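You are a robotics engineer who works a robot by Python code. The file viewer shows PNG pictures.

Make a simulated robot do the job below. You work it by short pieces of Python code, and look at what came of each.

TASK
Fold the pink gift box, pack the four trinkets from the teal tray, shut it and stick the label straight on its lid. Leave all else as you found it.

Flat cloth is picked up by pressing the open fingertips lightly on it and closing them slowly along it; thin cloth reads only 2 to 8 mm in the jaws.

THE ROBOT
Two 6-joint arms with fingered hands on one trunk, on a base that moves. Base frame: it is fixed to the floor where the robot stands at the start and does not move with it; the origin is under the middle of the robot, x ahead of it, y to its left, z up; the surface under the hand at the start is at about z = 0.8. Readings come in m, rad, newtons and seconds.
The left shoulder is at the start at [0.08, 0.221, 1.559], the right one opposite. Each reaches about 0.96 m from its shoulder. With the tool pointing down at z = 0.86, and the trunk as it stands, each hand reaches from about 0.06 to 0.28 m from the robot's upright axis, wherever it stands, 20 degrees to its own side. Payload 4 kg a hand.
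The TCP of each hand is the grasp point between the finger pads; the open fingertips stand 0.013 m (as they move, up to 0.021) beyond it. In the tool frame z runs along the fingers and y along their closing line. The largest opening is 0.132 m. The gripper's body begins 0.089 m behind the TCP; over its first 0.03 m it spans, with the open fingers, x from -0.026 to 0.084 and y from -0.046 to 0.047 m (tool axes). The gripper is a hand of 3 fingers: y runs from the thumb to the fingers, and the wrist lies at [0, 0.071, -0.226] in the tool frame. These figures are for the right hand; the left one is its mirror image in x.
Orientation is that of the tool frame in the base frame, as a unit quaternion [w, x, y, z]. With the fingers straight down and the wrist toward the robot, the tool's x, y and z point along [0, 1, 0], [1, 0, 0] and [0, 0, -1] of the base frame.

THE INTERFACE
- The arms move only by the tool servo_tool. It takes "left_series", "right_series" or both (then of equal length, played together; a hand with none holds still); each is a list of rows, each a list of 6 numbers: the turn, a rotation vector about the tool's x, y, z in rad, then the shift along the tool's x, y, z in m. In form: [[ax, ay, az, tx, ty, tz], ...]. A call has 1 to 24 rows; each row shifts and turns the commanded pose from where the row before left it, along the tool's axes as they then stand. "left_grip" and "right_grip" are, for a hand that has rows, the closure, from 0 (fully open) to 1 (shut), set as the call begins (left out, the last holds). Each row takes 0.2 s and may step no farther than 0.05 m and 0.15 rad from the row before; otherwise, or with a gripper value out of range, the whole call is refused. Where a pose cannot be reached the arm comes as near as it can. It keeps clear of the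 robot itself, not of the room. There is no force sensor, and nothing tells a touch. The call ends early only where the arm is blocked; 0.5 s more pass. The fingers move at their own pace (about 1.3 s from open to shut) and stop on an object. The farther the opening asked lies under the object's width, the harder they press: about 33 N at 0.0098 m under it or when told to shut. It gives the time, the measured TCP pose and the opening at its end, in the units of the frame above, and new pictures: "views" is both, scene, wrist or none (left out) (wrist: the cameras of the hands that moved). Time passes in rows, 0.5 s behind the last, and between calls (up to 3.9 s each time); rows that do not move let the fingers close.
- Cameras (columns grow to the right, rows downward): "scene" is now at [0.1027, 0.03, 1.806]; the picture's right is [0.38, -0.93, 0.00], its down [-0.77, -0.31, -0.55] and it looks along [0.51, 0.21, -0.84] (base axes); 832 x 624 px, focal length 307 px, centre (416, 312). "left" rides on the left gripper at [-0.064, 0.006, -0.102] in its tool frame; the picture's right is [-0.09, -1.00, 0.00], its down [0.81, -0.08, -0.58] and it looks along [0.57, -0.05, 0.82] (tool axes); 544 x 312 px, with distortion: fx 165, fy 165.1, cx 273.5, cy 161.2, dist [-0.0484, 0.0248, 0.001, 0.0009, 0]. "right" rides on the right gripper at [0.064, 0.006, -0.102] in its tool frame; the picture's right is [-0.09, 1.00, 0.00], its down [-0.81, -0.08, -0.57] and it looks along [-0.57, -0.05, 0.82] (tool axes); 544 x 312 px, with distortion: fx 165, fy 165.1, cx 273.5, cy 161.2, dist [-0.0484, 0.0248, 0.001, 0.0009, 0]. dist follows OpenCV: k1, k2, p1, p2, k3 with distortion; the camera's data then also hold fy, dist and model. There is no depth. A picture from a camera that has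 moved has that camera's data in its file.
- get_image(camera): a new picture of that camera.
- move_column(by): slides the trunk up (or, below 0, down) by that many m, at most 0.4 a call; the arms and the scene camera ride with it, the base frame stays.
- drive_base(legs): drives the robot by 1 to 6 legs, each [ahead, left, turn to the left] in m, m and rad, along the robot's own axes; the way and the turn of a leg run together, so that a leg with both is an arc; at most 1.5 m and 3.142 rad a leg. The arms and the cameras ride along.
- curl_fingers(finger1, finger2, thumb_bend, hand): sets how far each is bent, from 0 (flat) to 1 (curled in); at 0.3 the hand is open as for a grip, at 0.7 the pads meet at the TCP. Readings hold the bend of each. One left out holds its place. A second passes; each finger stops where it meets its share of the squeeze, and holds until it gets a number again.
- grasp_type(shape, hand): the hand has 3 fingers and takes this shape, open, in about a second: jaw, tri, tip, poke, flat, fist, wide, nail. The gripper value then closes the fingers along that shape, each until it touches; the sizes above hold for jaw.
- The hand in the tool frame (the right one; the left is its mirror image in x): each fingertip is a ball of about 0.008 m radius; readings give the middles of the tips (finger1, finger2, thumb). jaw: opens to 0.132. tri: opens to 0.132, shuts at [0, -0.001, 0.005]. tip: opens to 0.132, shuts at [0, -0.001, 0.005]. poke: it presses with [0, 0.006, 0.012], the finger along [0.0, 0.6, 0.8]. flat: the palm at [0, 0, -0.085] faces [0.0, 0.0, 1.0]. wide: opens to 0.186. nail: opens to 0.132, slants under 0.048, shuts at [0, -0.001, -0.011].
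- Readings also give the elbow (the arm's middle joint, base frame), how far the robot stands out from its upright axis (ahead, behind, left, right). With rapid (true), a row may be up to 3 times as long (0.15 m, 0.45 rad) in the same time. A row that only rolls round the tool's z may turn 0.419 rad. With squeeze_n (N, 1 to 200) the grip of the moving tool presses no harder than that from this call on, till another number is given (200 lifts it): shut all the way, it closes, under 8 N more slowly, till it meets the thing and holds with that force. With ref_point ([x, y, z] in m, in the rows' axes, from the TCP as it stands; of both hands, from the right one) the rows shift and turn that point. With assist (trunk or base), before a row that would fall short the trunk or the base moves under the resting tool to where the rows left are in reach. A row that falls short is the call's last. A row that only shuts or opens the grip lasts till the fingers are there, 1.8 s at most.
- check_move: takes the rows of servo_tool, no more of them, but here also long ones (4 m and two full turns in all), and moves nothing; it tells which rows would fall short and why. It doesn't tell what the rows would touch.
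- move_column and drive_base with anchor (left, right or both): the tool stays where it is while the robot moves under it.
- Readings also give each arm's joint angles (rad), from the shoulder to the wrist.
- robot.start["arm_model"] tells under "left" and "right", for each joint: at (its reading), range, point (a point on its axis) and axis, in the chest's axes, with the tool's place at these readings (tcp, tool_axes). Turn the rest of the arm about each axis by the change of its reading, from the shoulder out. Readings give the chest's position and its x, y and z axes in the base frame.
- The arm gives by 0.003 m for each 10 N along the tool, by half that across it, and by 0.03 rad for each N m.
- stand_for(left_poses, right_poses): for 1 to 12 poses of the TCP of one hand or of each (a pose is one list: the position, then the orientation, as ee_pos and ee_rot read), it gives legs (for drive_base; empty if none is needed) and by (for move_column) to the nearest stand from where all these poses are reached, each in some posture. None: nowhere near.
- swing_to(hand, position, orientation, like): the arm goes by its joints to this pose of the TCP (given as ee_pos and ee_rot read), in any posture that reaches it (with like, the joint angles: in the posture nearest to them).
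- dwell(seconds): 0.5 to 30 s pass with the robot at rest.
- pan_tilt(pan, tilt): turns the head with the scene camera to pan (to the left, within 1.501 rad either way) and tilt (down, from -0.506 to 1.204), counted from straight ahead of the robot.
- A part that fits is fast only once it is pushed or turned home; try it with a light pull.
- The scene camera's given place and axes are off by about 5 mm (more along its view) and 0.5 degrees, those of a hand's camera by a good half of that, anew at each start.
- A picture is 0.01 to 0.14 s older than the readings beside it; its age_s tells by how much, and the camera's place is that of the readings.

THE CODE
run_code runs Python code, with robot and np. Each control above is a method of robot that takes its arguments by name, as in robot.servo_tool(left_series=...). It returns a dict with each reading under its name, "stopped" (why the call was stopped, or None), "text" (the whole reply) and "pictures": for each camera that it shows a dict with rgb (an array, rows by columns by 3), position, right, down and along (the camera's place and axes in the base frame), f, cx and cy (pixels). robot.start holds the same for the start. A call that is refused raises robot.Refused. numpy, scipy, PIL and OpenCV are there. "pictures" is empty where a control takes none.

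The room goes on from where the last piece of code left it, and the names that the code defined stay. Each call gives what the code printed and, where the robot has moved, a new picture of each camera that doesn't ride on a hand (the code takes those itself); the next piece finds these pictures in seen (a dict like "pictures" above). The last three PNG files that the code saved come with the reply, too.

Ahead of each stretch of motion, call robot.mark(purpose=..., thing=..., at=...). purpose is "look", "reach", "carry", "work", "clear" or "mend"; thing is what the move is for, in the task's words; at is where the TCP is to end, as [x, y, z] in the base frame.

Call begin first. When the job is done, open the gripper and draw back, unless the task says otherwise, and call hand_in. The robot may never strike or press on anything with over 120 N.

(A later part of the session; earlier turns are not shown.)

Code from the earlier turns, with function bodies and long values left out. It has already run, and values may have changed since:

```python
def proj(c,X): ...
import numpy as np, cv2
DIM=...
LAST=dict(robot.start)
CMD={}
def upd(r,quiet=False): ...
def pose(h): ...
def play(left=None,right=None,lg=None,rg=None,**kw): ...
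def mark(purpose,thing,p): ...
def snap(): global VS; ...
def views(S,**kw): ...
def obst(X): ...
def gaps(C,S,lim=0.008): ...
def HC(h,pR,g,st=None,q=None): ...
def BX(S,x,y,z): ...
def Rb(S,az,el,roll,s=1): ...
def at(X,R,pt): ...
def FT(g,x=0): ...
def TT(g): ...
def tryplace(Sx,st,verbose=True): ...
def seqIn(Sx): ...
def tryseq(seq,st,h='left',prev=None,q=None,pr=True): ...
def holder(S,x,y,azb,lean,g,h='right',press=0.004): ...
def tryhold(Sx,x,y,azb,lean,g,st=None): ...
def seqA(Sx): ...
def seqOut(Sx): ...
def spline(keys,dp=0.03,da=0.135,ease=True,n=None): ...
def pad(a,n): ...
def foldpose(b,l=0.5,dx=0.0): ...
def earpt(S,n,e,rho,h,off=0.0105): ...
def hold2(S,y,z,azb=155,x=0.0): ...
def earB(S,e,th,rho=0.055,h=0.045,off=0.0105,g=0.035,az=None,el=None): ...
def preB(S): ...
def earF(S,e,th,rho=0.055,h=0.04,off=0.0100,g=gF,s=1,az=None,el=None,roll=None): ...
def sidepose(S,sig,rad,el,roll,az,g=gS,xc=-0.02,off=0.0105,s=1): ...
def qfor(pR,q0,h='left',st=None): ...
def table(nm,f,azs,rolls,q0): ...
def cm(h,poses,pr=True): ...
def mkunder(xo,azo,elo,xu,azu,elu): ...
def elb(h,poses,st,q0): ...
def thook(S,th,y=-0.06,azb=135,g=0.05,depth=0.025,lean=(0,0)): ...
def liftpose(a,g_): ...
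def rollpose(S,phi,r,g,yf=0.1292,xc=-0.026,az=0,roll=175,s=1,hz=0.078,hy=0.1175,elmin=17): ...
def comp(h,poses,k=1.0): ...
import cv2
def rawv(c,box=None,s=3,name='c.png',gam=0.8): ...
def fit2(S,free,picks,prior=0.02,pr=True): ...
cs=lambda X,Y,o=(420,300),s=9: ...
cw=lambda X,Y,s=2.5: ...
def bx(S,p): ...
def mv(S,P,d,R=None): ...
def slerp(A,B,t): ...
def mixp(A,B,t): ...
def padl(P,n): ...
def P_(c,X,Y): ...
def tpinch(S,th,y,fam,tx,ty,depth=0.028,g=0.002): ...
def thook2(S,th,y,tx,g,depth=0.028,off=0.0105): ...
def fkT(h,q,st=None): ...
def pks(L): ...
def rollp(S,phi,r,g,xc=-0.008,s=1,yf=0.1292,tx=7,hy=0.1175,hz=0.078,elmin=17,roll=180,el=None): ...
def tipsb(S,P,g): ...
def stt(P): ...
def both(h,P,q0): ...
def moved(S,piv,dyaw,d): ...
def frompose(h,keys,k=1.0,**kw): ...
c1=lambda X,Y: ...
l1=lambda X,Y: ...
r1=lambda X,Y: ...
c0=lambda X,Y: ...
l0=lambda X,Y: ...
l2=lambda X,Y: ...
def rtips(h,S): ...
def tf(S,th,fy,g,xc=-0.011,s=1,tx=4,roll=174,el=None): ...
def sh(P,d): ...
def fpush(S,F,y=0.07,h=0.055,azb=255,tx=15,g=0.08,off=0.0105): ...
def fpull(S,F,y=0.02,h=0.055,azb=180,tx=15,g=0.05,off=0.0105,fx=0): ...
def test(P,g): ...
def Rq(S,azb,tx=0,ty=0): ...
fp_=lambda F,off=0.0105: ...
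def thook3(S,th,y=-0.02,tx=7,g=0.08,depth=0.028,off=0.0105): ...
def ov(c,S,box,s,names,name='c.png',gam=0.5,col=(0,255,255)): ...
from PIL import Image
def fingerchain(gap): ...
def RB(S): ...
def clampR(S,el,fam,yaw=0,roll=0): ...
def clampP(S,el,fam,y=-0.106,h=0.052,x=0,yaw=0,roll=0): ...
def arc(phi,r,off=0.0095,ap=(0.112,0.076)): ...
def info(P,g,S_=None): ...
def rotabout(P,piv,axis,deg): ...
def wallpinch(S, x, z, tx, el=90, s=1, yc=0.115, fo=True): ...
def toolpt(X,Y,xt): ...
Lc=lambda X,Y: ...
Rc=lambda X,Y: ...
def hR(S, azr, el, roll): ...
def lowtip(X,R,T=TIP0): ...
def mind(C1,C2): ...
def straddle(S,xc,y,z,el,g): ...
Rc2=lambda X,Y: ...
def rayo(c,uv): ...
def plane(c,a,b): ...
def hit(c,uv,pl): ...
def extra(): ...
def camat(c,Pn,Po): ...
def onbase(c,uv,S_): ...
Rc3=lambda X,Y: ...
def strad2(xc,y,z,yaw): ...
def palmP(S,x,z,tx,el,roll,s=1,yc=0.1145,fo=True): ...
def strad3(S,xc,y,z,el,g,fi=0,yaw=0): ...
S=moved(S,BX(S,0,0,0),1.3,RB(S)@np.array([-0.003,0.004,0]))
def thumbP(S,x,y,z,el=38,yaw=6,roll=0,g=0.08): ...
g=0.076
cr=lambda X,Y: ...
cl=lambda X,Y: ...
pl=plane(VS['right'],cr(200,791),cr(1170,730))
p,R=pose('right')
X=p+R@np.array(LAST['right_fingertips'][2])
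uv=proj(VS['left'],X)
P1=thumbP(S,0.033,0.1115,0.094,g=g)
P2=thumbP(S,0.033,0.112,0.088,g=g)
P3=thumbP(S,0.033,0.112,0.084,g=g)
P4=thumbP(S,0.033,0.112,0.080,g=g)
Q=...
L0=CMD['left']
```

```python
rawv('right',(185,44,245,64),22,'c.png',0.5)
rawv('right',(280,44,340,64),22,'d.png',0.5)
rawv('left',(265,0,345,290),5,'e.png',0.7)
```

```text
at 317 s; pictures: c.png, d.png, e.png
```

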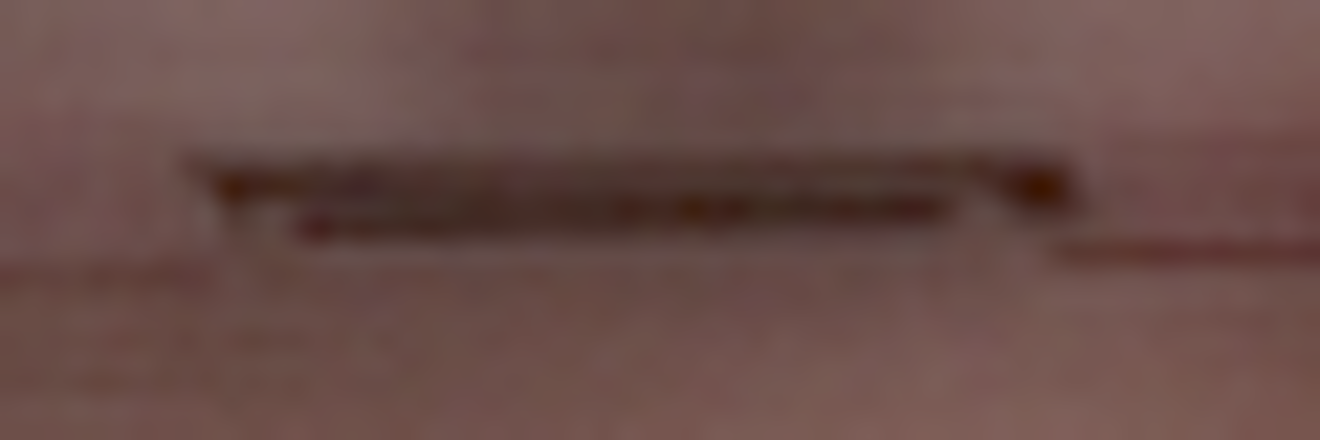

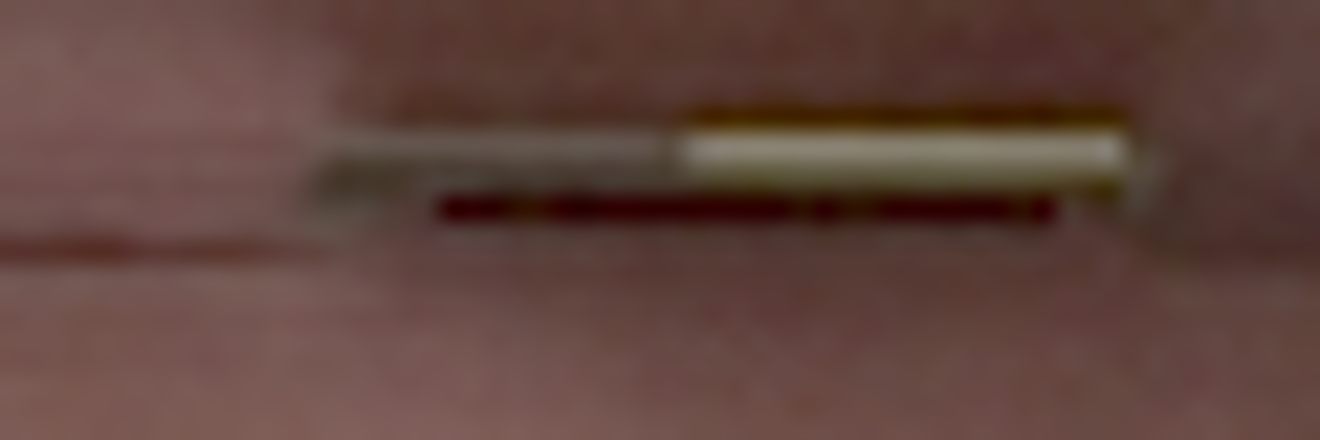

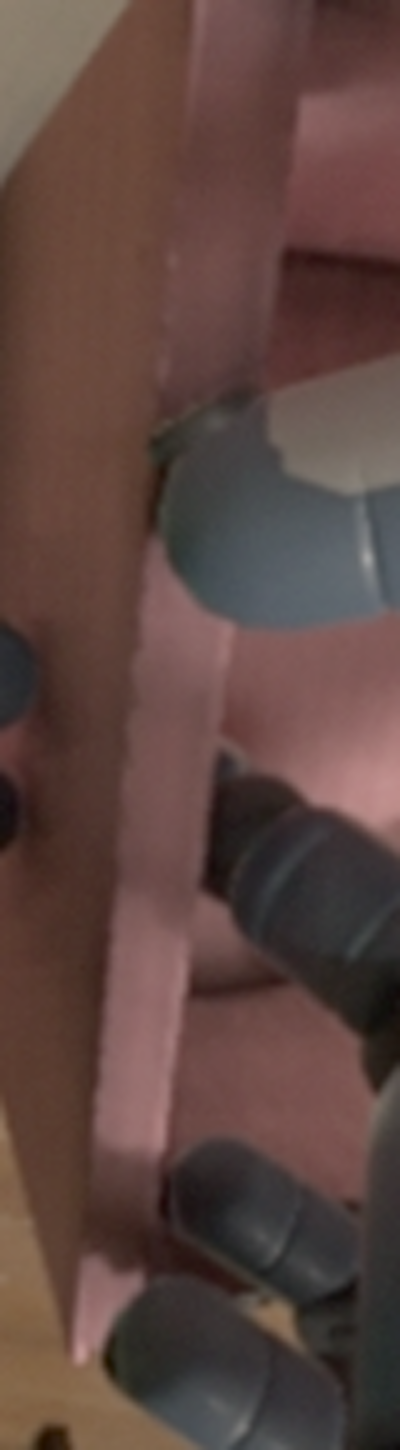

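```python
cr=lambda X,Y:(160+(X+0.5)/7-0.5,25+(Y+0.5)/7-0.5)
cl=lambda X,Y:(265+(X+0.5)/5-0.5,(Y+0.5)/5-0.5)
c1=lambda X,Y:(185+(X+0.5)/22-0.5,44+(Y+0.5)/22-0.5)
c2=lambda X,Y:(280+(X+0.5)/22-0.5,44+(Y+0.5)/22-0.5)
pl=plane(VS['right'],cr(130,876),cr(1200,845))
for X,Y in [(308,50),(278,300),(228,700),(190,950),(168,1150)]:
    print('inner',np.round(bx(S,hit(VS['left'],cl(X,Y),pl)),4))
for X,Y in [(190,50),(165,300),(130,700),(105,950),(88,1150)]:
    o,d=rayo(VS['left'],cl(X,Y)); ob=bx(S,o); db=RB(S).T@d
    print('outer z=.075',np.round(ob+db*(0.075-ob[2])/db[2],4))
print('cams',bx(S,VS['left']['position']),bx(S,VS['right']['position']))
for n,uv in [('slotB',c1(600,155)),('tabB',c1(600,195)),('ILb',c1(1200,250)),('ILb',c1(100,275)),('slotF',c2(800,128)),('tabF',c2(800,193)),('ILb',c2(150,250)),('ILb',c2(1250,255))]:
    o,d=rayo(VS['right'],uv); ob=bx(S,o); db=RB(S).T@d
    print(n,'on z=0',np.round(ob+db*(0-ob[2])/db[2],4),' on y=.110',np.round(ob+db*(0.110-ob[1])/db[1],4))
for X,Y in [(3,185),(3,1100)]:
    o,d=rayo(VS['left'],cl(X,Y)); ob=bx(S,o); db=RB(S).T@d
    print('outer bottom z=-.002',np.round(ob+db*(-0.002-ob[2])/db[2],4))
print(DIM)
```

```text
inner [0.0667 0.1079 0.0788]
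inner [0.0509 0.1077 0.0789]
inner [0.0177 0.1074 0.079 ]
inner [-0.0106  0.1079  0.0791]
inner [-0.0404  0.1071  0.0793]
outer z=.075 [0.067  0.1155 0.075 ]
outer z=.075 [0.0507 0.1158 0.075 ]
outer z=.075 [0.0167 0.1158 0.075 ]
outer z=.075 [-0.0123  0.1162  0.075 ]
outer z=.075 [-0.0429  0.1161  0.075 ]
cams [0.0398 0.1437 0.148 ] [-0.0047 -0.0192  0.0964]
slotB on z=0 [0.0348 0.1074 0.    ]  on y=.110 [ 0.0356  0.11   -0.002 ]
tabB on z=0 [0.0355 0.1094 0.    ]  on y=.110 [ 0.0356  0.11   -0.0004]
ILb on z=0 [0.014  0.1128 0.    ]  on y=.110 [0.0136 0.11   0.002 ]
ILb on z=0 [0.0554 0.1133 0.    ]  on y=.110 [0.0539 0.11   0.0024]
slotF on z=0 [-0.0493  0.1064  0.    ]  on y=.110 [-0.0506  0.11   -0.0027]
tabF on z=0 [-0.0504  0.1099  0.    ]  on y=.110 [-0.0504  0.11   -0.0001]
ILb on z=0 [-0.0259  0.1131  0.    ]  on y=.110 [-0.0254  0.11    0.0023]
ILb on z=0 [-0.0694  0.1132  0.    ]  on y=.110 [-0.0679  0.11    0.0023]
outer bottom z=-.002 [ 0.0757  0.1145 -0.002 ]
outer bottom z=-.002 [-0.1083  0.1102 -0.002 ]
{'a': 0.0772, 'b': 0.1187, 'hf': 0.0755, 'hb': 0.075, 'bw': 0.1151, 'ear': 0.073, 'lid': 0.1505, 'bl': 0.1073, 'tk': 0.0697, 'bt': 0.1027, 'hs': 0.075, 'st': 0.007, 'hi': 0.074, 'df': 0.0663}
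at 317 s; pictures: none, as the robot has not moved
```

```python
import copy
def prof(c0,c1,r0=45,r1=62):
    im=VS['right']['rgb'].astype(float); return np.round(im[r0:r1,c0:c1].mean(axis=(1,2))).astype(int)
HIST=[]
def rec():
    HIST.append((copy.deepcopy(VS),dict(LAST)))
    print('F tab',prof(313,326));print('F beside',prof(283,292));print('B tab',prof(203,225));print('B beside',prof(233,244))
    print('L',rtips('left',S),LAST['left_bend'],'R',rtips('right',S)[2])
rec()
print(LAST['left_fingertips'],LAST['left_bend'])
```

```text
F tab [16 15 15 12  8 59 39 12  3 12 17 18 19 21 24 27 28]
F beside [34 36 38 39 39 34 36 32 34 29 17 34 37 34 36 36 39]
B tab [29 28 30 29 29 27 17 14  9 14 26 26 27 29 31 33 34]
B beside [44 43 42 40 38 31 30 26 26 28 19 30 36 34 36 36 38]
L [array([0.0078, 0.1225, 0.038 ]), array([-0.0149,  0.1228,  0.0323]), array([-0.0042,  0.1002,  0.0411])] [0.71, 0.7, 0.65] R [0.0325 0.1104 0.0846]
[[-0.0118, 0.0074, 0.0028], [0.0116, 0.0079, 0.0038], [-0.0007, -0.0156, 0.0026]] [0.71, 0.7, 0.65]
at 317 s; pictures: none, as the robot has not moved
```

```python
mark('work','left inner wall of the pink gift box',pose('left')[0])
r=robot.curl_fingers(thumb_bend=0.645,hand='left'); upd(r); extra()
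snap(); rec(); print(LAST['left_fingertips'])
rawv('right',(160,25,360,185),7,'c.png',0.6)
rawv('left',(230,80,380,220),7,'d.png',0.7)
```

```text
['t: 318.1'] None
F tab [17 18 23 21 18 33 52 14  5 19 24 22 25 26 26 27 29]
F beside [32 35 37 36 35 31 28 29 30 30 27 29 34 32 34 36 37]
B tab [28 29 31 31 31 31 21  7 12 23 24 27 29 31 33 34 35]
B beside [41 42 41 38 34 31 25 24 25 25 29 30 33 33 34 36 38]
L [array([0.0077, 0.1235, 0.0353]), array([-0.0157,  0.1248,  0.0305]), array([-0.0052,  0.1001,  0.0375])] [0.71, 0.71, 0.65] R [0.0328 0.1101 0.085 ]
[[-0.0123, 0.007, 0.0033], [0.0116, 0.0083, 0.0032], [-0.0001, -0.0168, 0.004]]
at 318 s; pictures: scene, c.png, d.png
```

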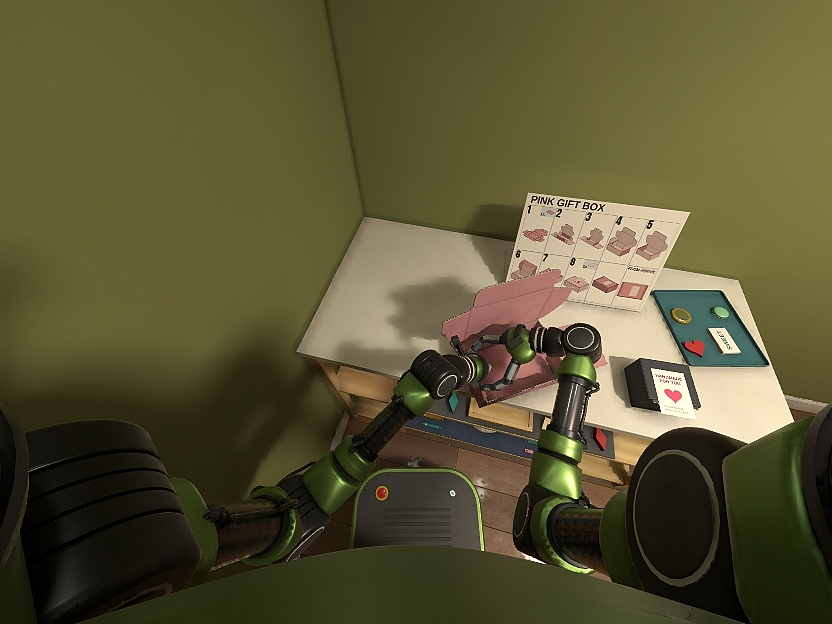

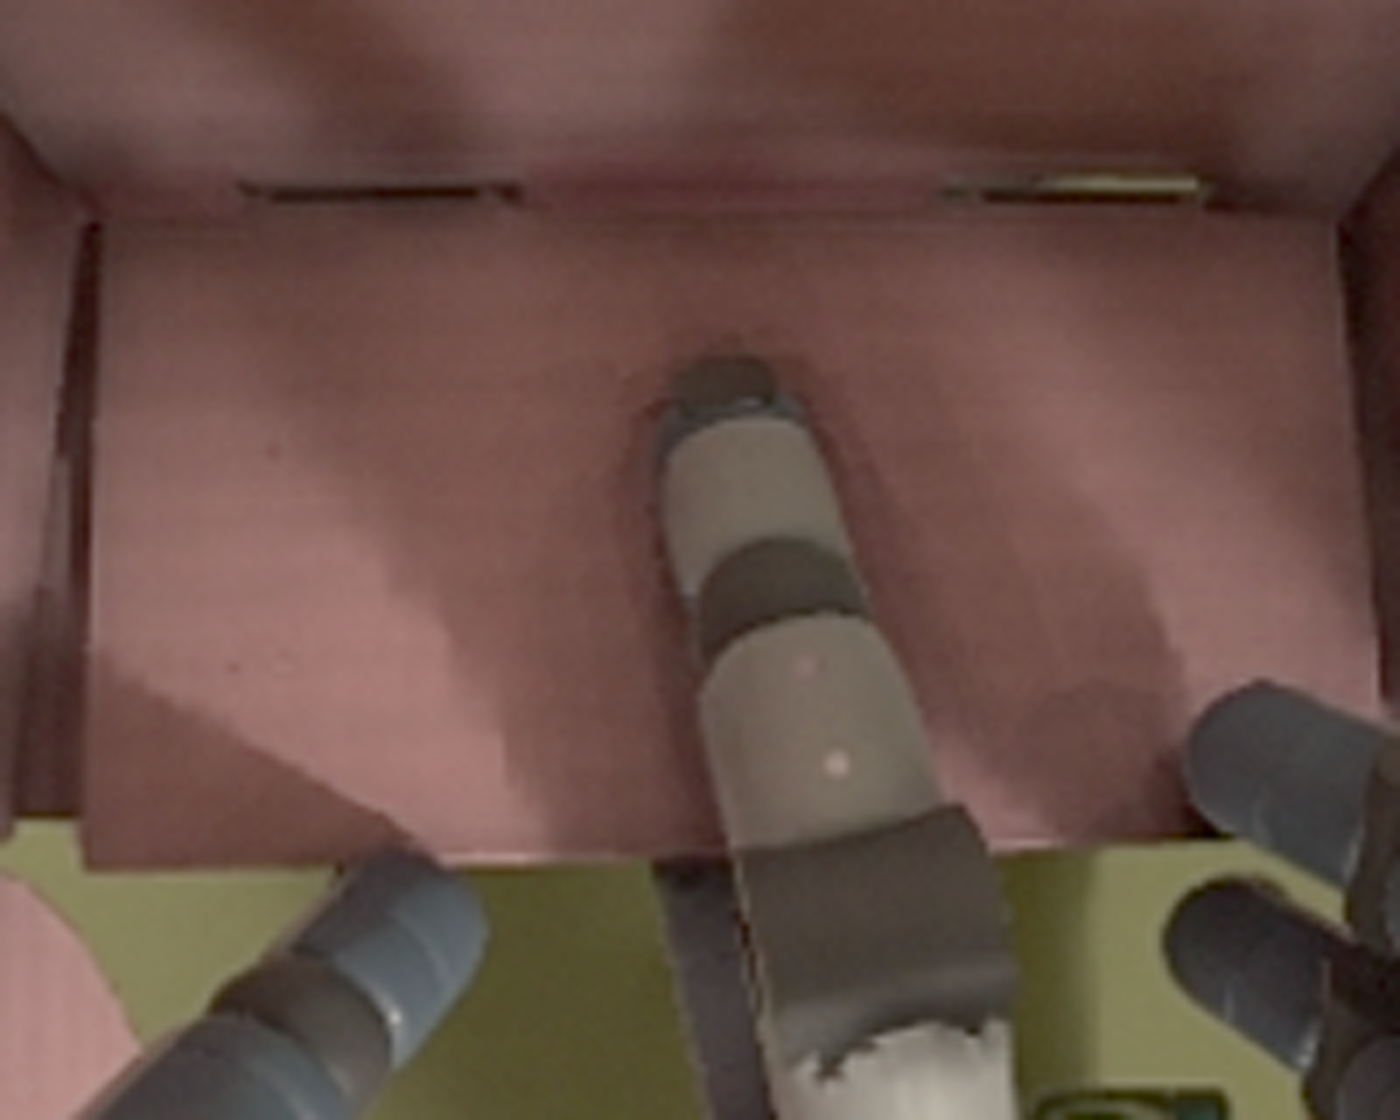

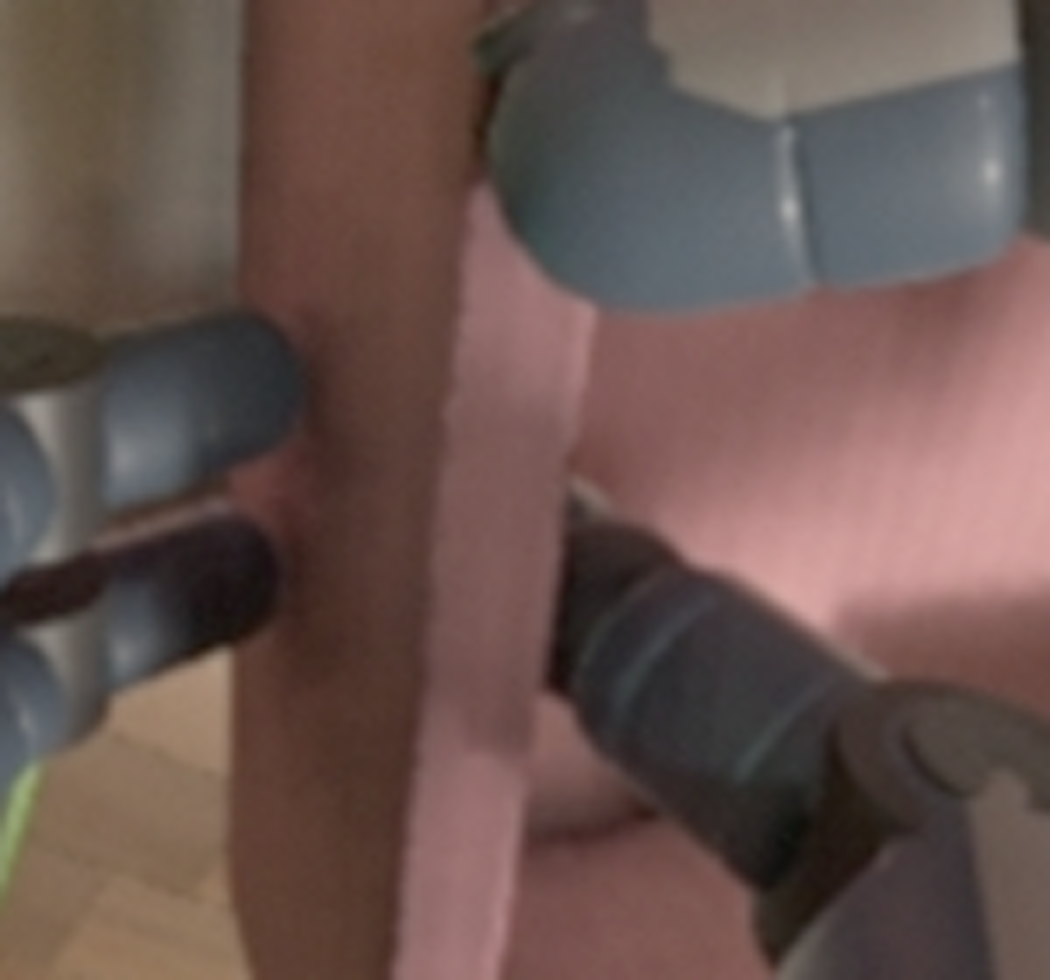

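```python
play(right=[thumbP(S,0.033,0.1098,0.081,g=g),thumbP(S,0.033,0.1095,0.0845,g=g),thumbP(S,0.033,0.109,0.0872,g=g)]); extra()
snap(); rec(); print(LAST['left_fingertips'])
rawv('right',(160,25,360,185),7,'c.png',0.6)
rawv('left',(230,80,380,220),7,'d.png',0.7)
```

```text
left p [0.5883 0.3885 0.8429] err mm [-1.4  0.2  3.1] deg [ 0.  -0.1 -0.1] gap 0.0138 q [-0.81 -0.07  1.89  0.32 -0.93  2.51]
right p [0.5896 0.3711 0.8934] err mm [1.5 0.5 0.7] deg [ 0.  -0.1  0.1] gap 0.0788 q [ 0.38 -0.1   1.89  1.08 -1.65  2.89]
['t: 319.4'] None
F tab [23 18 18 10 10 22 26 25 29 30 33 34 36 38 39 39 40]
F beside [33 30 31 27 28 25 27 35 41 38 42 42 44 47 48 51 50]
B tab [33 34 36 34 34 30 15 15 28 34 34 36 37 40 41 42 45]
B beside [45 43 41 35 30 29 30 32 27 27 31 33 36 39 41 43 45]
L [array([0.0092, 0.1228, 0.0367]), array([-0.0144,  0.1233,  0.0327]), array([-0.0041,  0.0965,  0.039 ])] [0.71, 0.71, 0.65] R [0.0347 0.1096 0.0876]
[[-0.0125, 0.0077, 0.0041], [0.0115, 0.008, 0.0034], [0.0001, -0.0191, 0.0053]]
at 320 s; pictures: scene, c.png, d.png
```

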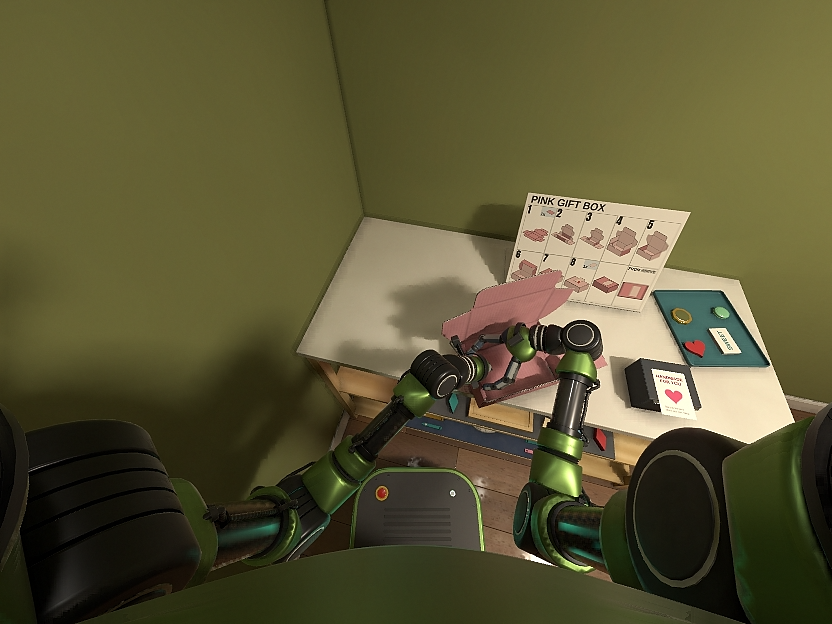

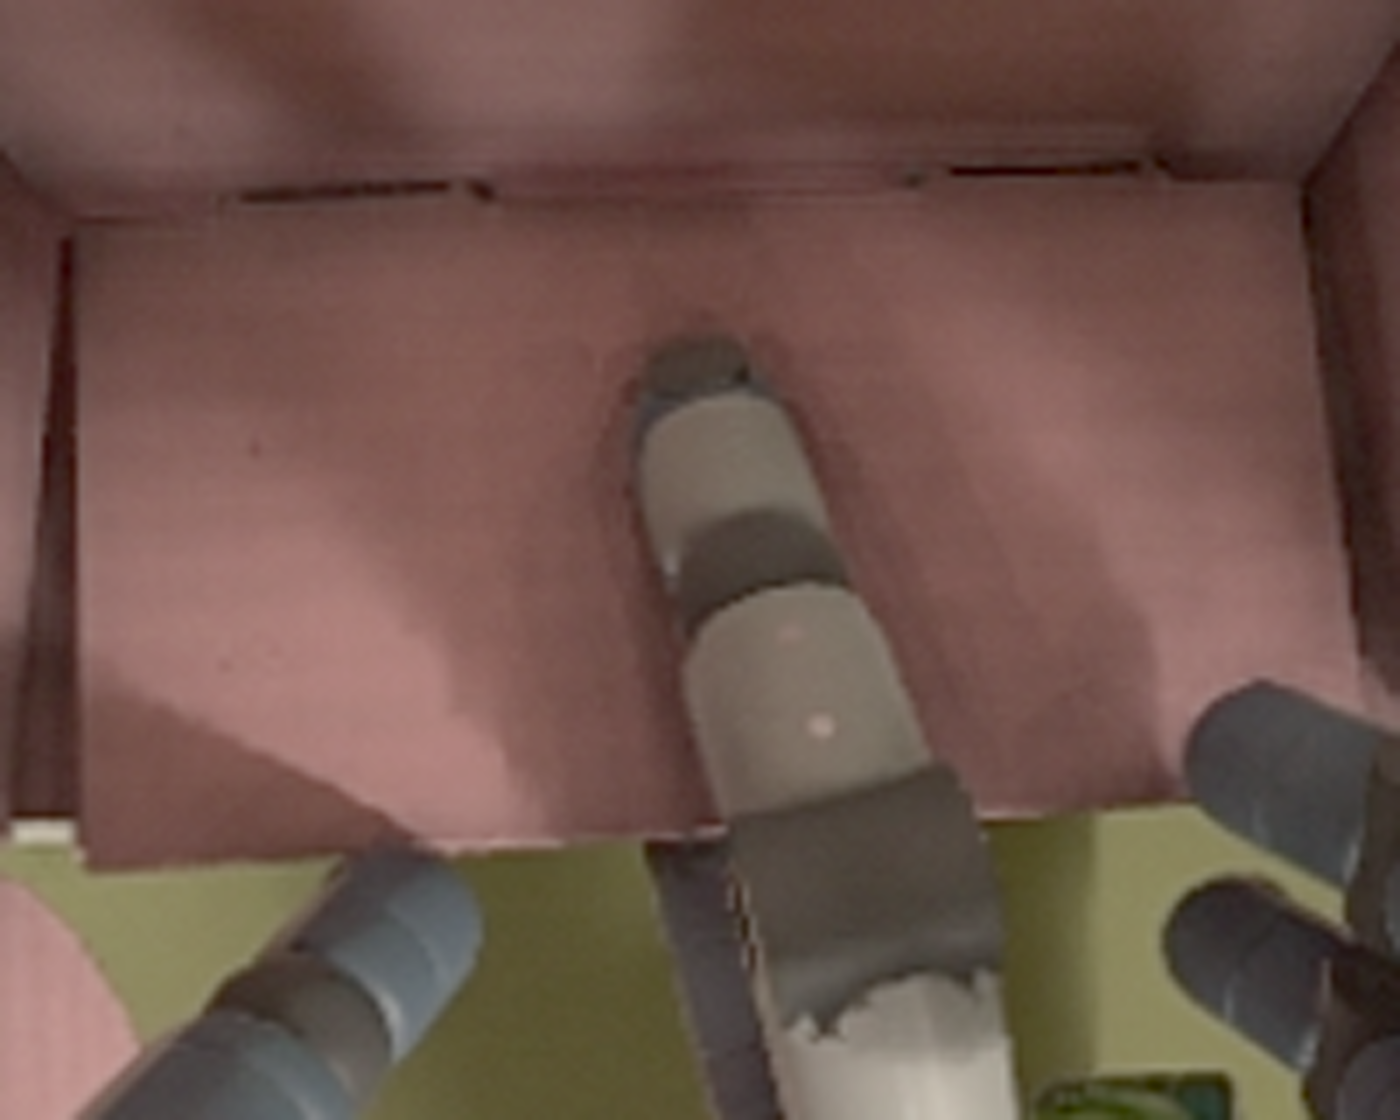

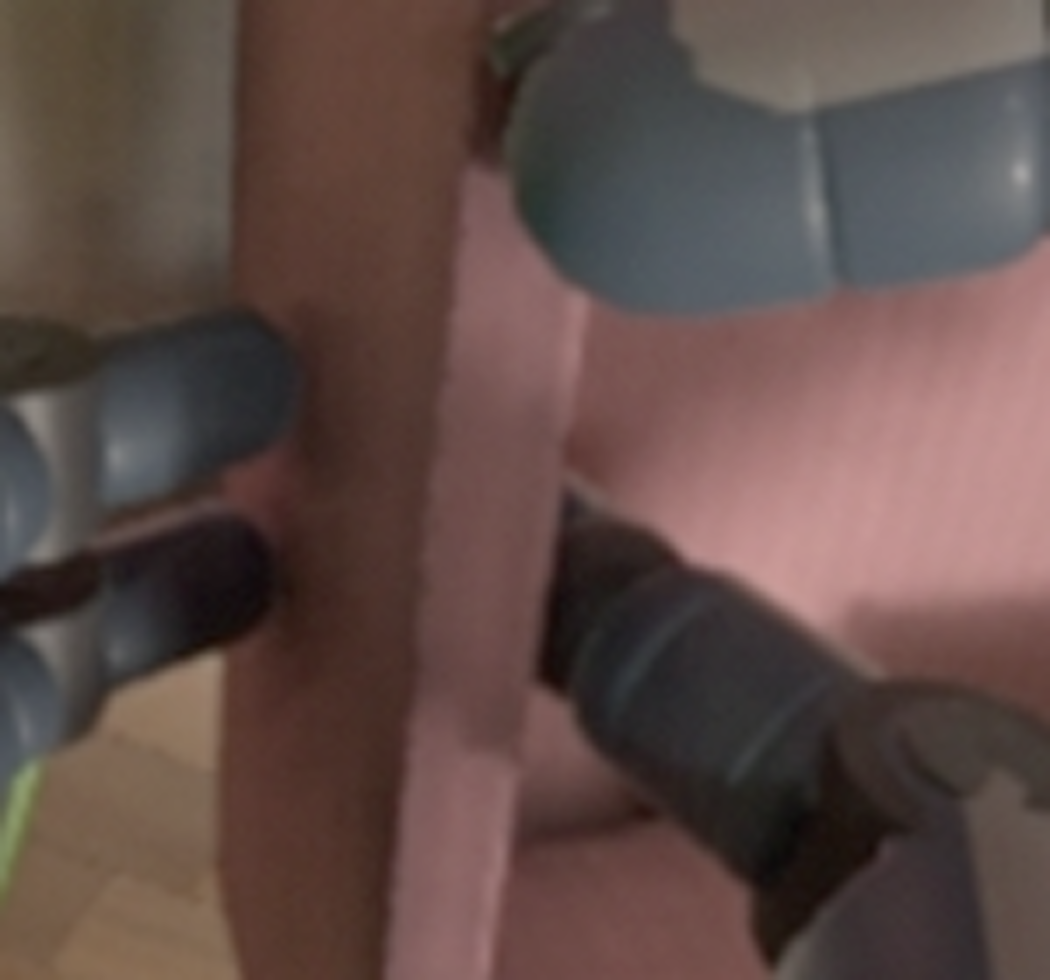

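```python
L0=CMD['left']
play(left=[L0]*2,right=[thumbP(S,0.033,0.109,0.0848,g=g),thumbP(S,0.033,0.109,0.083,g=g)],squeeze_n=25); extra()
snap(); rec()
rawv('right',(160,25,360,185),7,'d.png',0.6)
r=robot.curl_fingers(thumb_bend=0.657,hand='left'); upd(r); extra()
snap(); rec(); print(LAST['left_fingertips'], pose('right')[0]-CMD['right'][0])
rawv('right',(160,25,360,185),7,'c.png',0.6)
```

```text
left p [0.5872 0.3888 0.8406] err mm [-2.5  0.5  0.8] deg [ 0.  -0.1 -0.1] gap 0.0155 q [-0.81 -0.07  1.89  0.32 -0.93  2.51]
right p [0.589  0.3698 0.892 ] err mm [ 0.9 -0.8  3.5] deg [ 0.6 -0.6  0.1] gap 0.0769 q [ 0.38 -0.1   1.89  1.09 -1.64  2.87]
['t: 321.0'] None
F tab [18  5 10 23 24 26 30 30 31 31 33 35 35 36 37 38 39]
F beside [26 22 24 24 25 36 38 35 37 38 40 42 42 44 44 45 44]
B tab [26 26 20 13 26 36 36 37 37 38 38 40 41 42 43 45 46]
B beside [36 29 31 28 28 29 36 36 38 38 38 41 41 43 44 44 45]
L [array([0.0084, 0.1236, 0.0344]), array([-0.0153,  0.1241,  0.0304]), array([-0.0048,  0.0968,  0.0379])] [0.71, 0.7, 0.63] R [0.0331 0.1077 0.0876]
['t: 322.0'] None
F tab [17 16 16  9 43 59 15  7 17 23 24 25 27 27 29 30 32]
F beside [26 30 34 35 34 28 28 26 28 27 31 40 41 42 41 43 45]
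B tab [31 31 31 29 30 28 27 17 17 15 19 36 36 37 38 36 35]
B beside [41 39 40 39 38 34 32 27 28 28 27 28 30 33 33 34 35]
L [array([0.0083, 0.1217, 0.0351]), array([-0.0154,  0.1222,  0.0311]), array([-0.005 ,  0.0994,  0.0375])] [0.7, 0.7, 0.66] R [0.0332 0.1075 0.0873]
[[-0.0125, 0.0077, 0.0041], [0.0115, 0.008, 0.0034], [0.0, -0.0152, 0.0043]] [ 0.0011 -0.0009  0.0032]
at 322 s; pictures: scene, d.png, c.png
```

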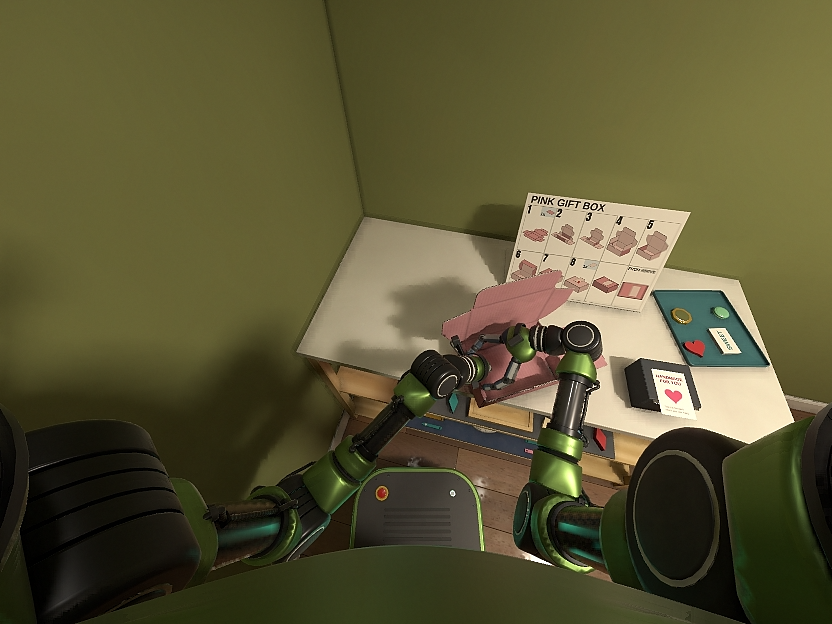

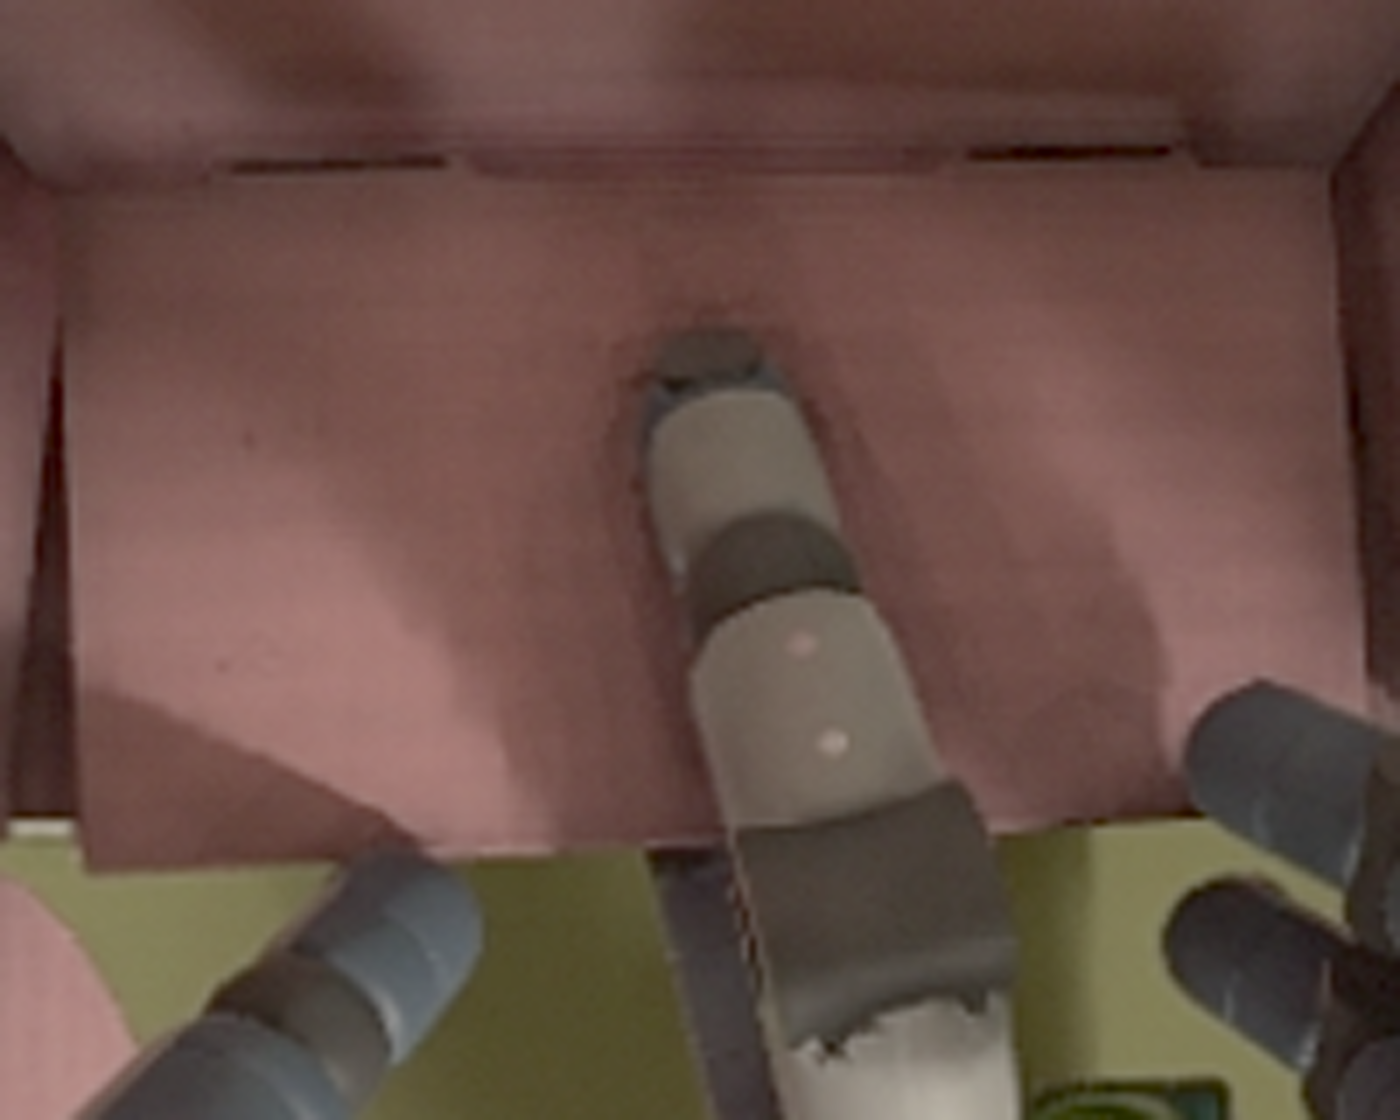

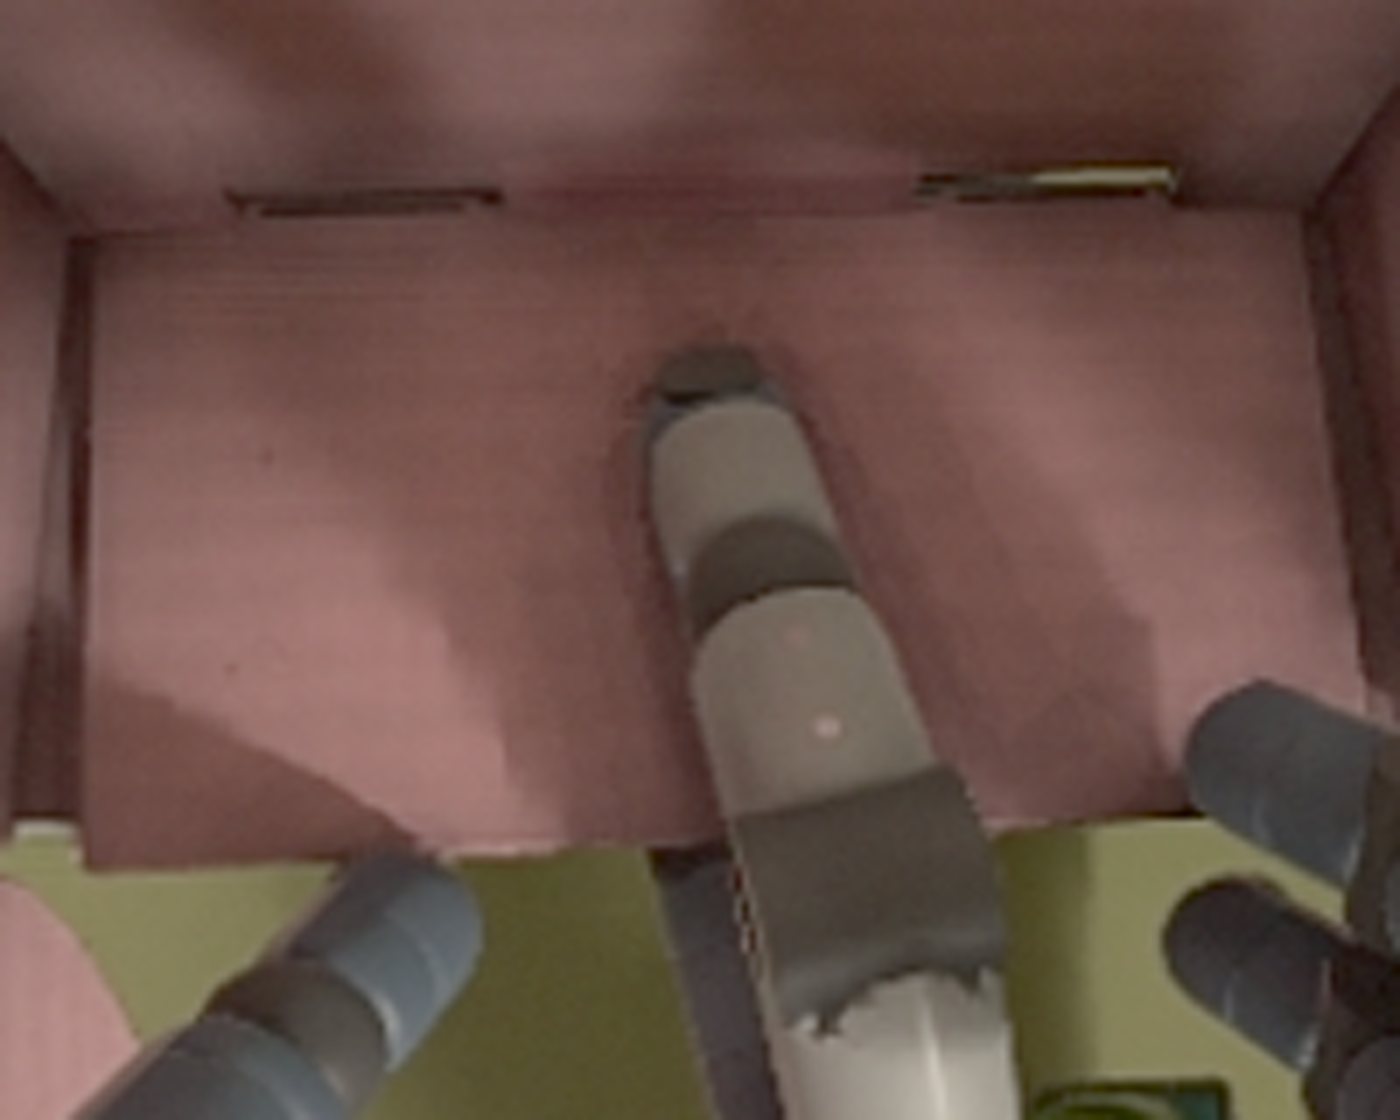

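```python
def avg(cam,n=6):
    ims=[robot.get_image(camera=cam)['pictures'][cam]['rgb'].astype(float) for i in range(n)]
    return np.mean(ims,0)
AR=avg('right'); AL=avg('left')
def zo(im,box,s,name,gam=0.6,gain=1):
    im=np.clip(gain*im[box[1]:box[3],box[0]:box[2]]/255.0,0,1)**gam*255
    Image.fromarray(cv2.resize(im.astype(np.uint8),None,fx=s,fy=s,interpolation=cv2.INTER_CUBIC)).save(name)
zo(AR,(150,125,200,160),24,'c.png',0.6,1.6)
zo(AR,(275,40,365,65),14,'d.png',0.6,2.5)
zo(AL,(265,225,315,285),18,'e.png',0.7,1.3)
print(LAST['t'])
```

```text
322.0
at 322 s; pictures: c.png, d.png, e.png
```

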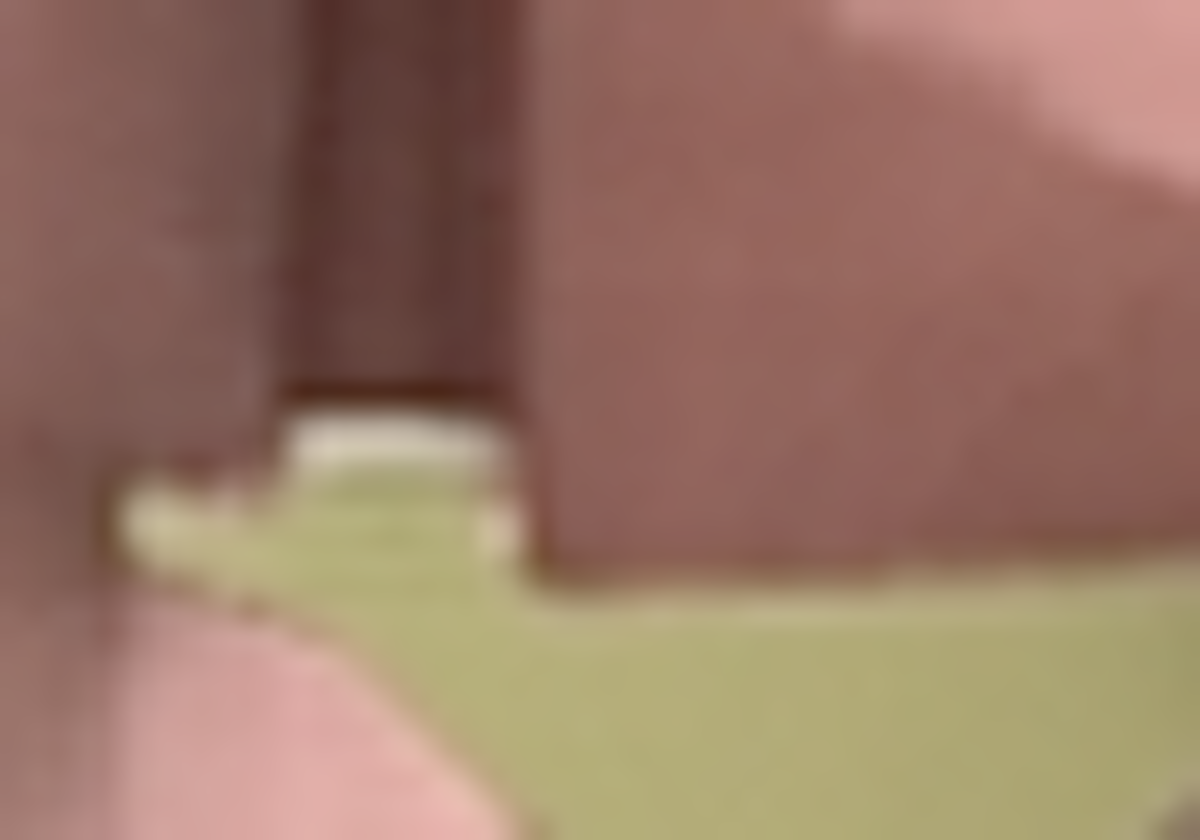

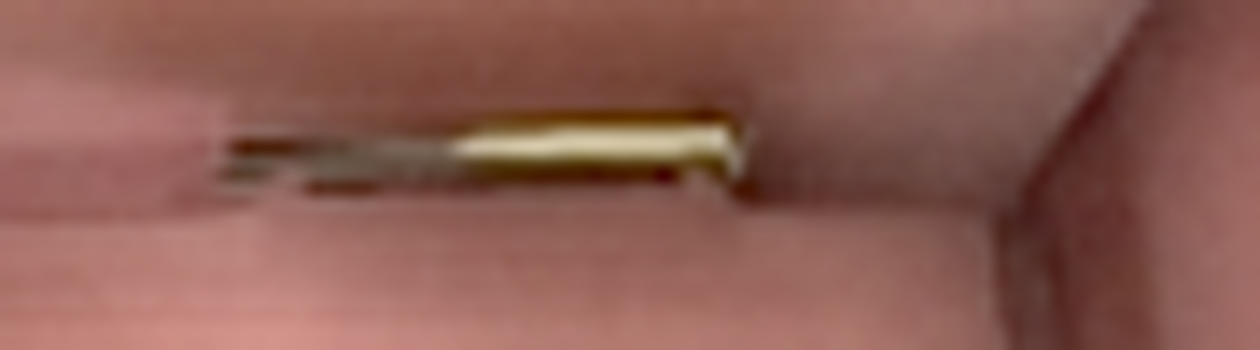

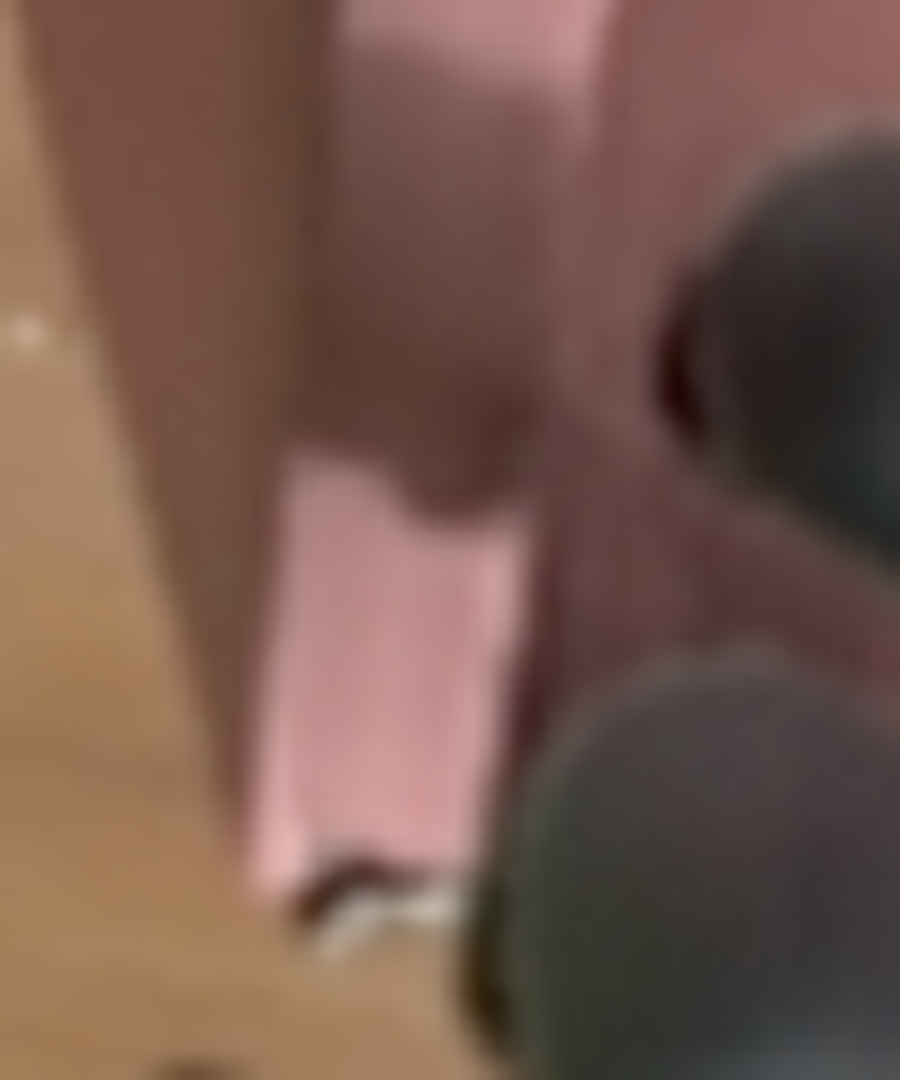

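```python
r=robot.curl_fingers(thumb_bend=0.651,hand='left'); upd(r); extra()
snap(); rec()
play(right=[thumbP(S,0.033,0.109,0.0855,g=g),thumbP(S,0.033,0.109,0.087,g=g)]); extra()
snap(); rec(); print(LAST['left_fingertips'], pose('right')[0]-CMD['right'][0])
AR=avg('right')
zo(AR,(275,40,365,65),14,'d.png',0.6,2.5)
zo(AR,(165,42,255,67),14,'e.png',0.6,2.5)
rawv('right',(160,25,360,185),7,'c.png',0.6)
```

```text
['t: 323.3'] None
F tab [19 19 18 15 12 28 67 15  8 14 24 28 28 30 31 31 32]
F beside [29 31 36 39 40 36 37 28 29 32 30 38 42 43 42 43 46]
B tab [33 32 32 31 32 29 29 17 18 16 20 38 38 39 40 37 37]
B beside [44 42 42 42 40 36 34 28 29 29 28 27 30 34 34 34 36]
L [array([0.0103, 0.123 , 0.0341]), array([-0.0151,  0.125 ,  0.0285]), array([-0.0036,  0.1002,  0.0364])] [0.69, 0.69, 0.68] R [0.0342 0.1087 0.0866]
left p [0.5886 0.3881 0.8396] err mm [-1.1 -0.2 -0.2] deg [ 0.1 -0.   0. ] gap 0.018 q [-0.81 -0.07  1.89  0.32 -0.93  2.52]
right p [0.5896 0.3692 0.8931] err mm [ 1.5 -1.5  0.6] deg [ 0.  -0.1  0.1] gap 0.0748 q [ 0.38 -0.1   1.9   1.09 -1.65  2.89]
['t: 324.2'] None
F tab [30 30 36 35 36 38 38 38 39 41 42 43 42 42 42 43 43]
F beside [25 36 37 38 41 41 42 42 43 45 45 47 47 47 47 49 49]
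B tab [26 34 35 37 39 41 42 44 44 45 45 47 48 49 48 49 49]
B beside [26 26 38 39 42 42 44 45 45 46 46 48 49 50 48 49 49]
L [array([0.0089, 0.1238, 0.0329]), array([-0.0145,  0.1229,  0.0286]), array([-0.0048,  0.0941,  0.0412])] [0.7, 0.7, 0.58] R [0.0329 0.1073 0.0878]
[[-0.012, 0.0093, 0.0042], [0.0118, 0.0083, 0.0041], [-0.0002, -0.0221, 0.0003]] [ 0.0015 -0.0015  0.0006]
at 324 s; pictures: scene, d.png, e.png, c.png
```

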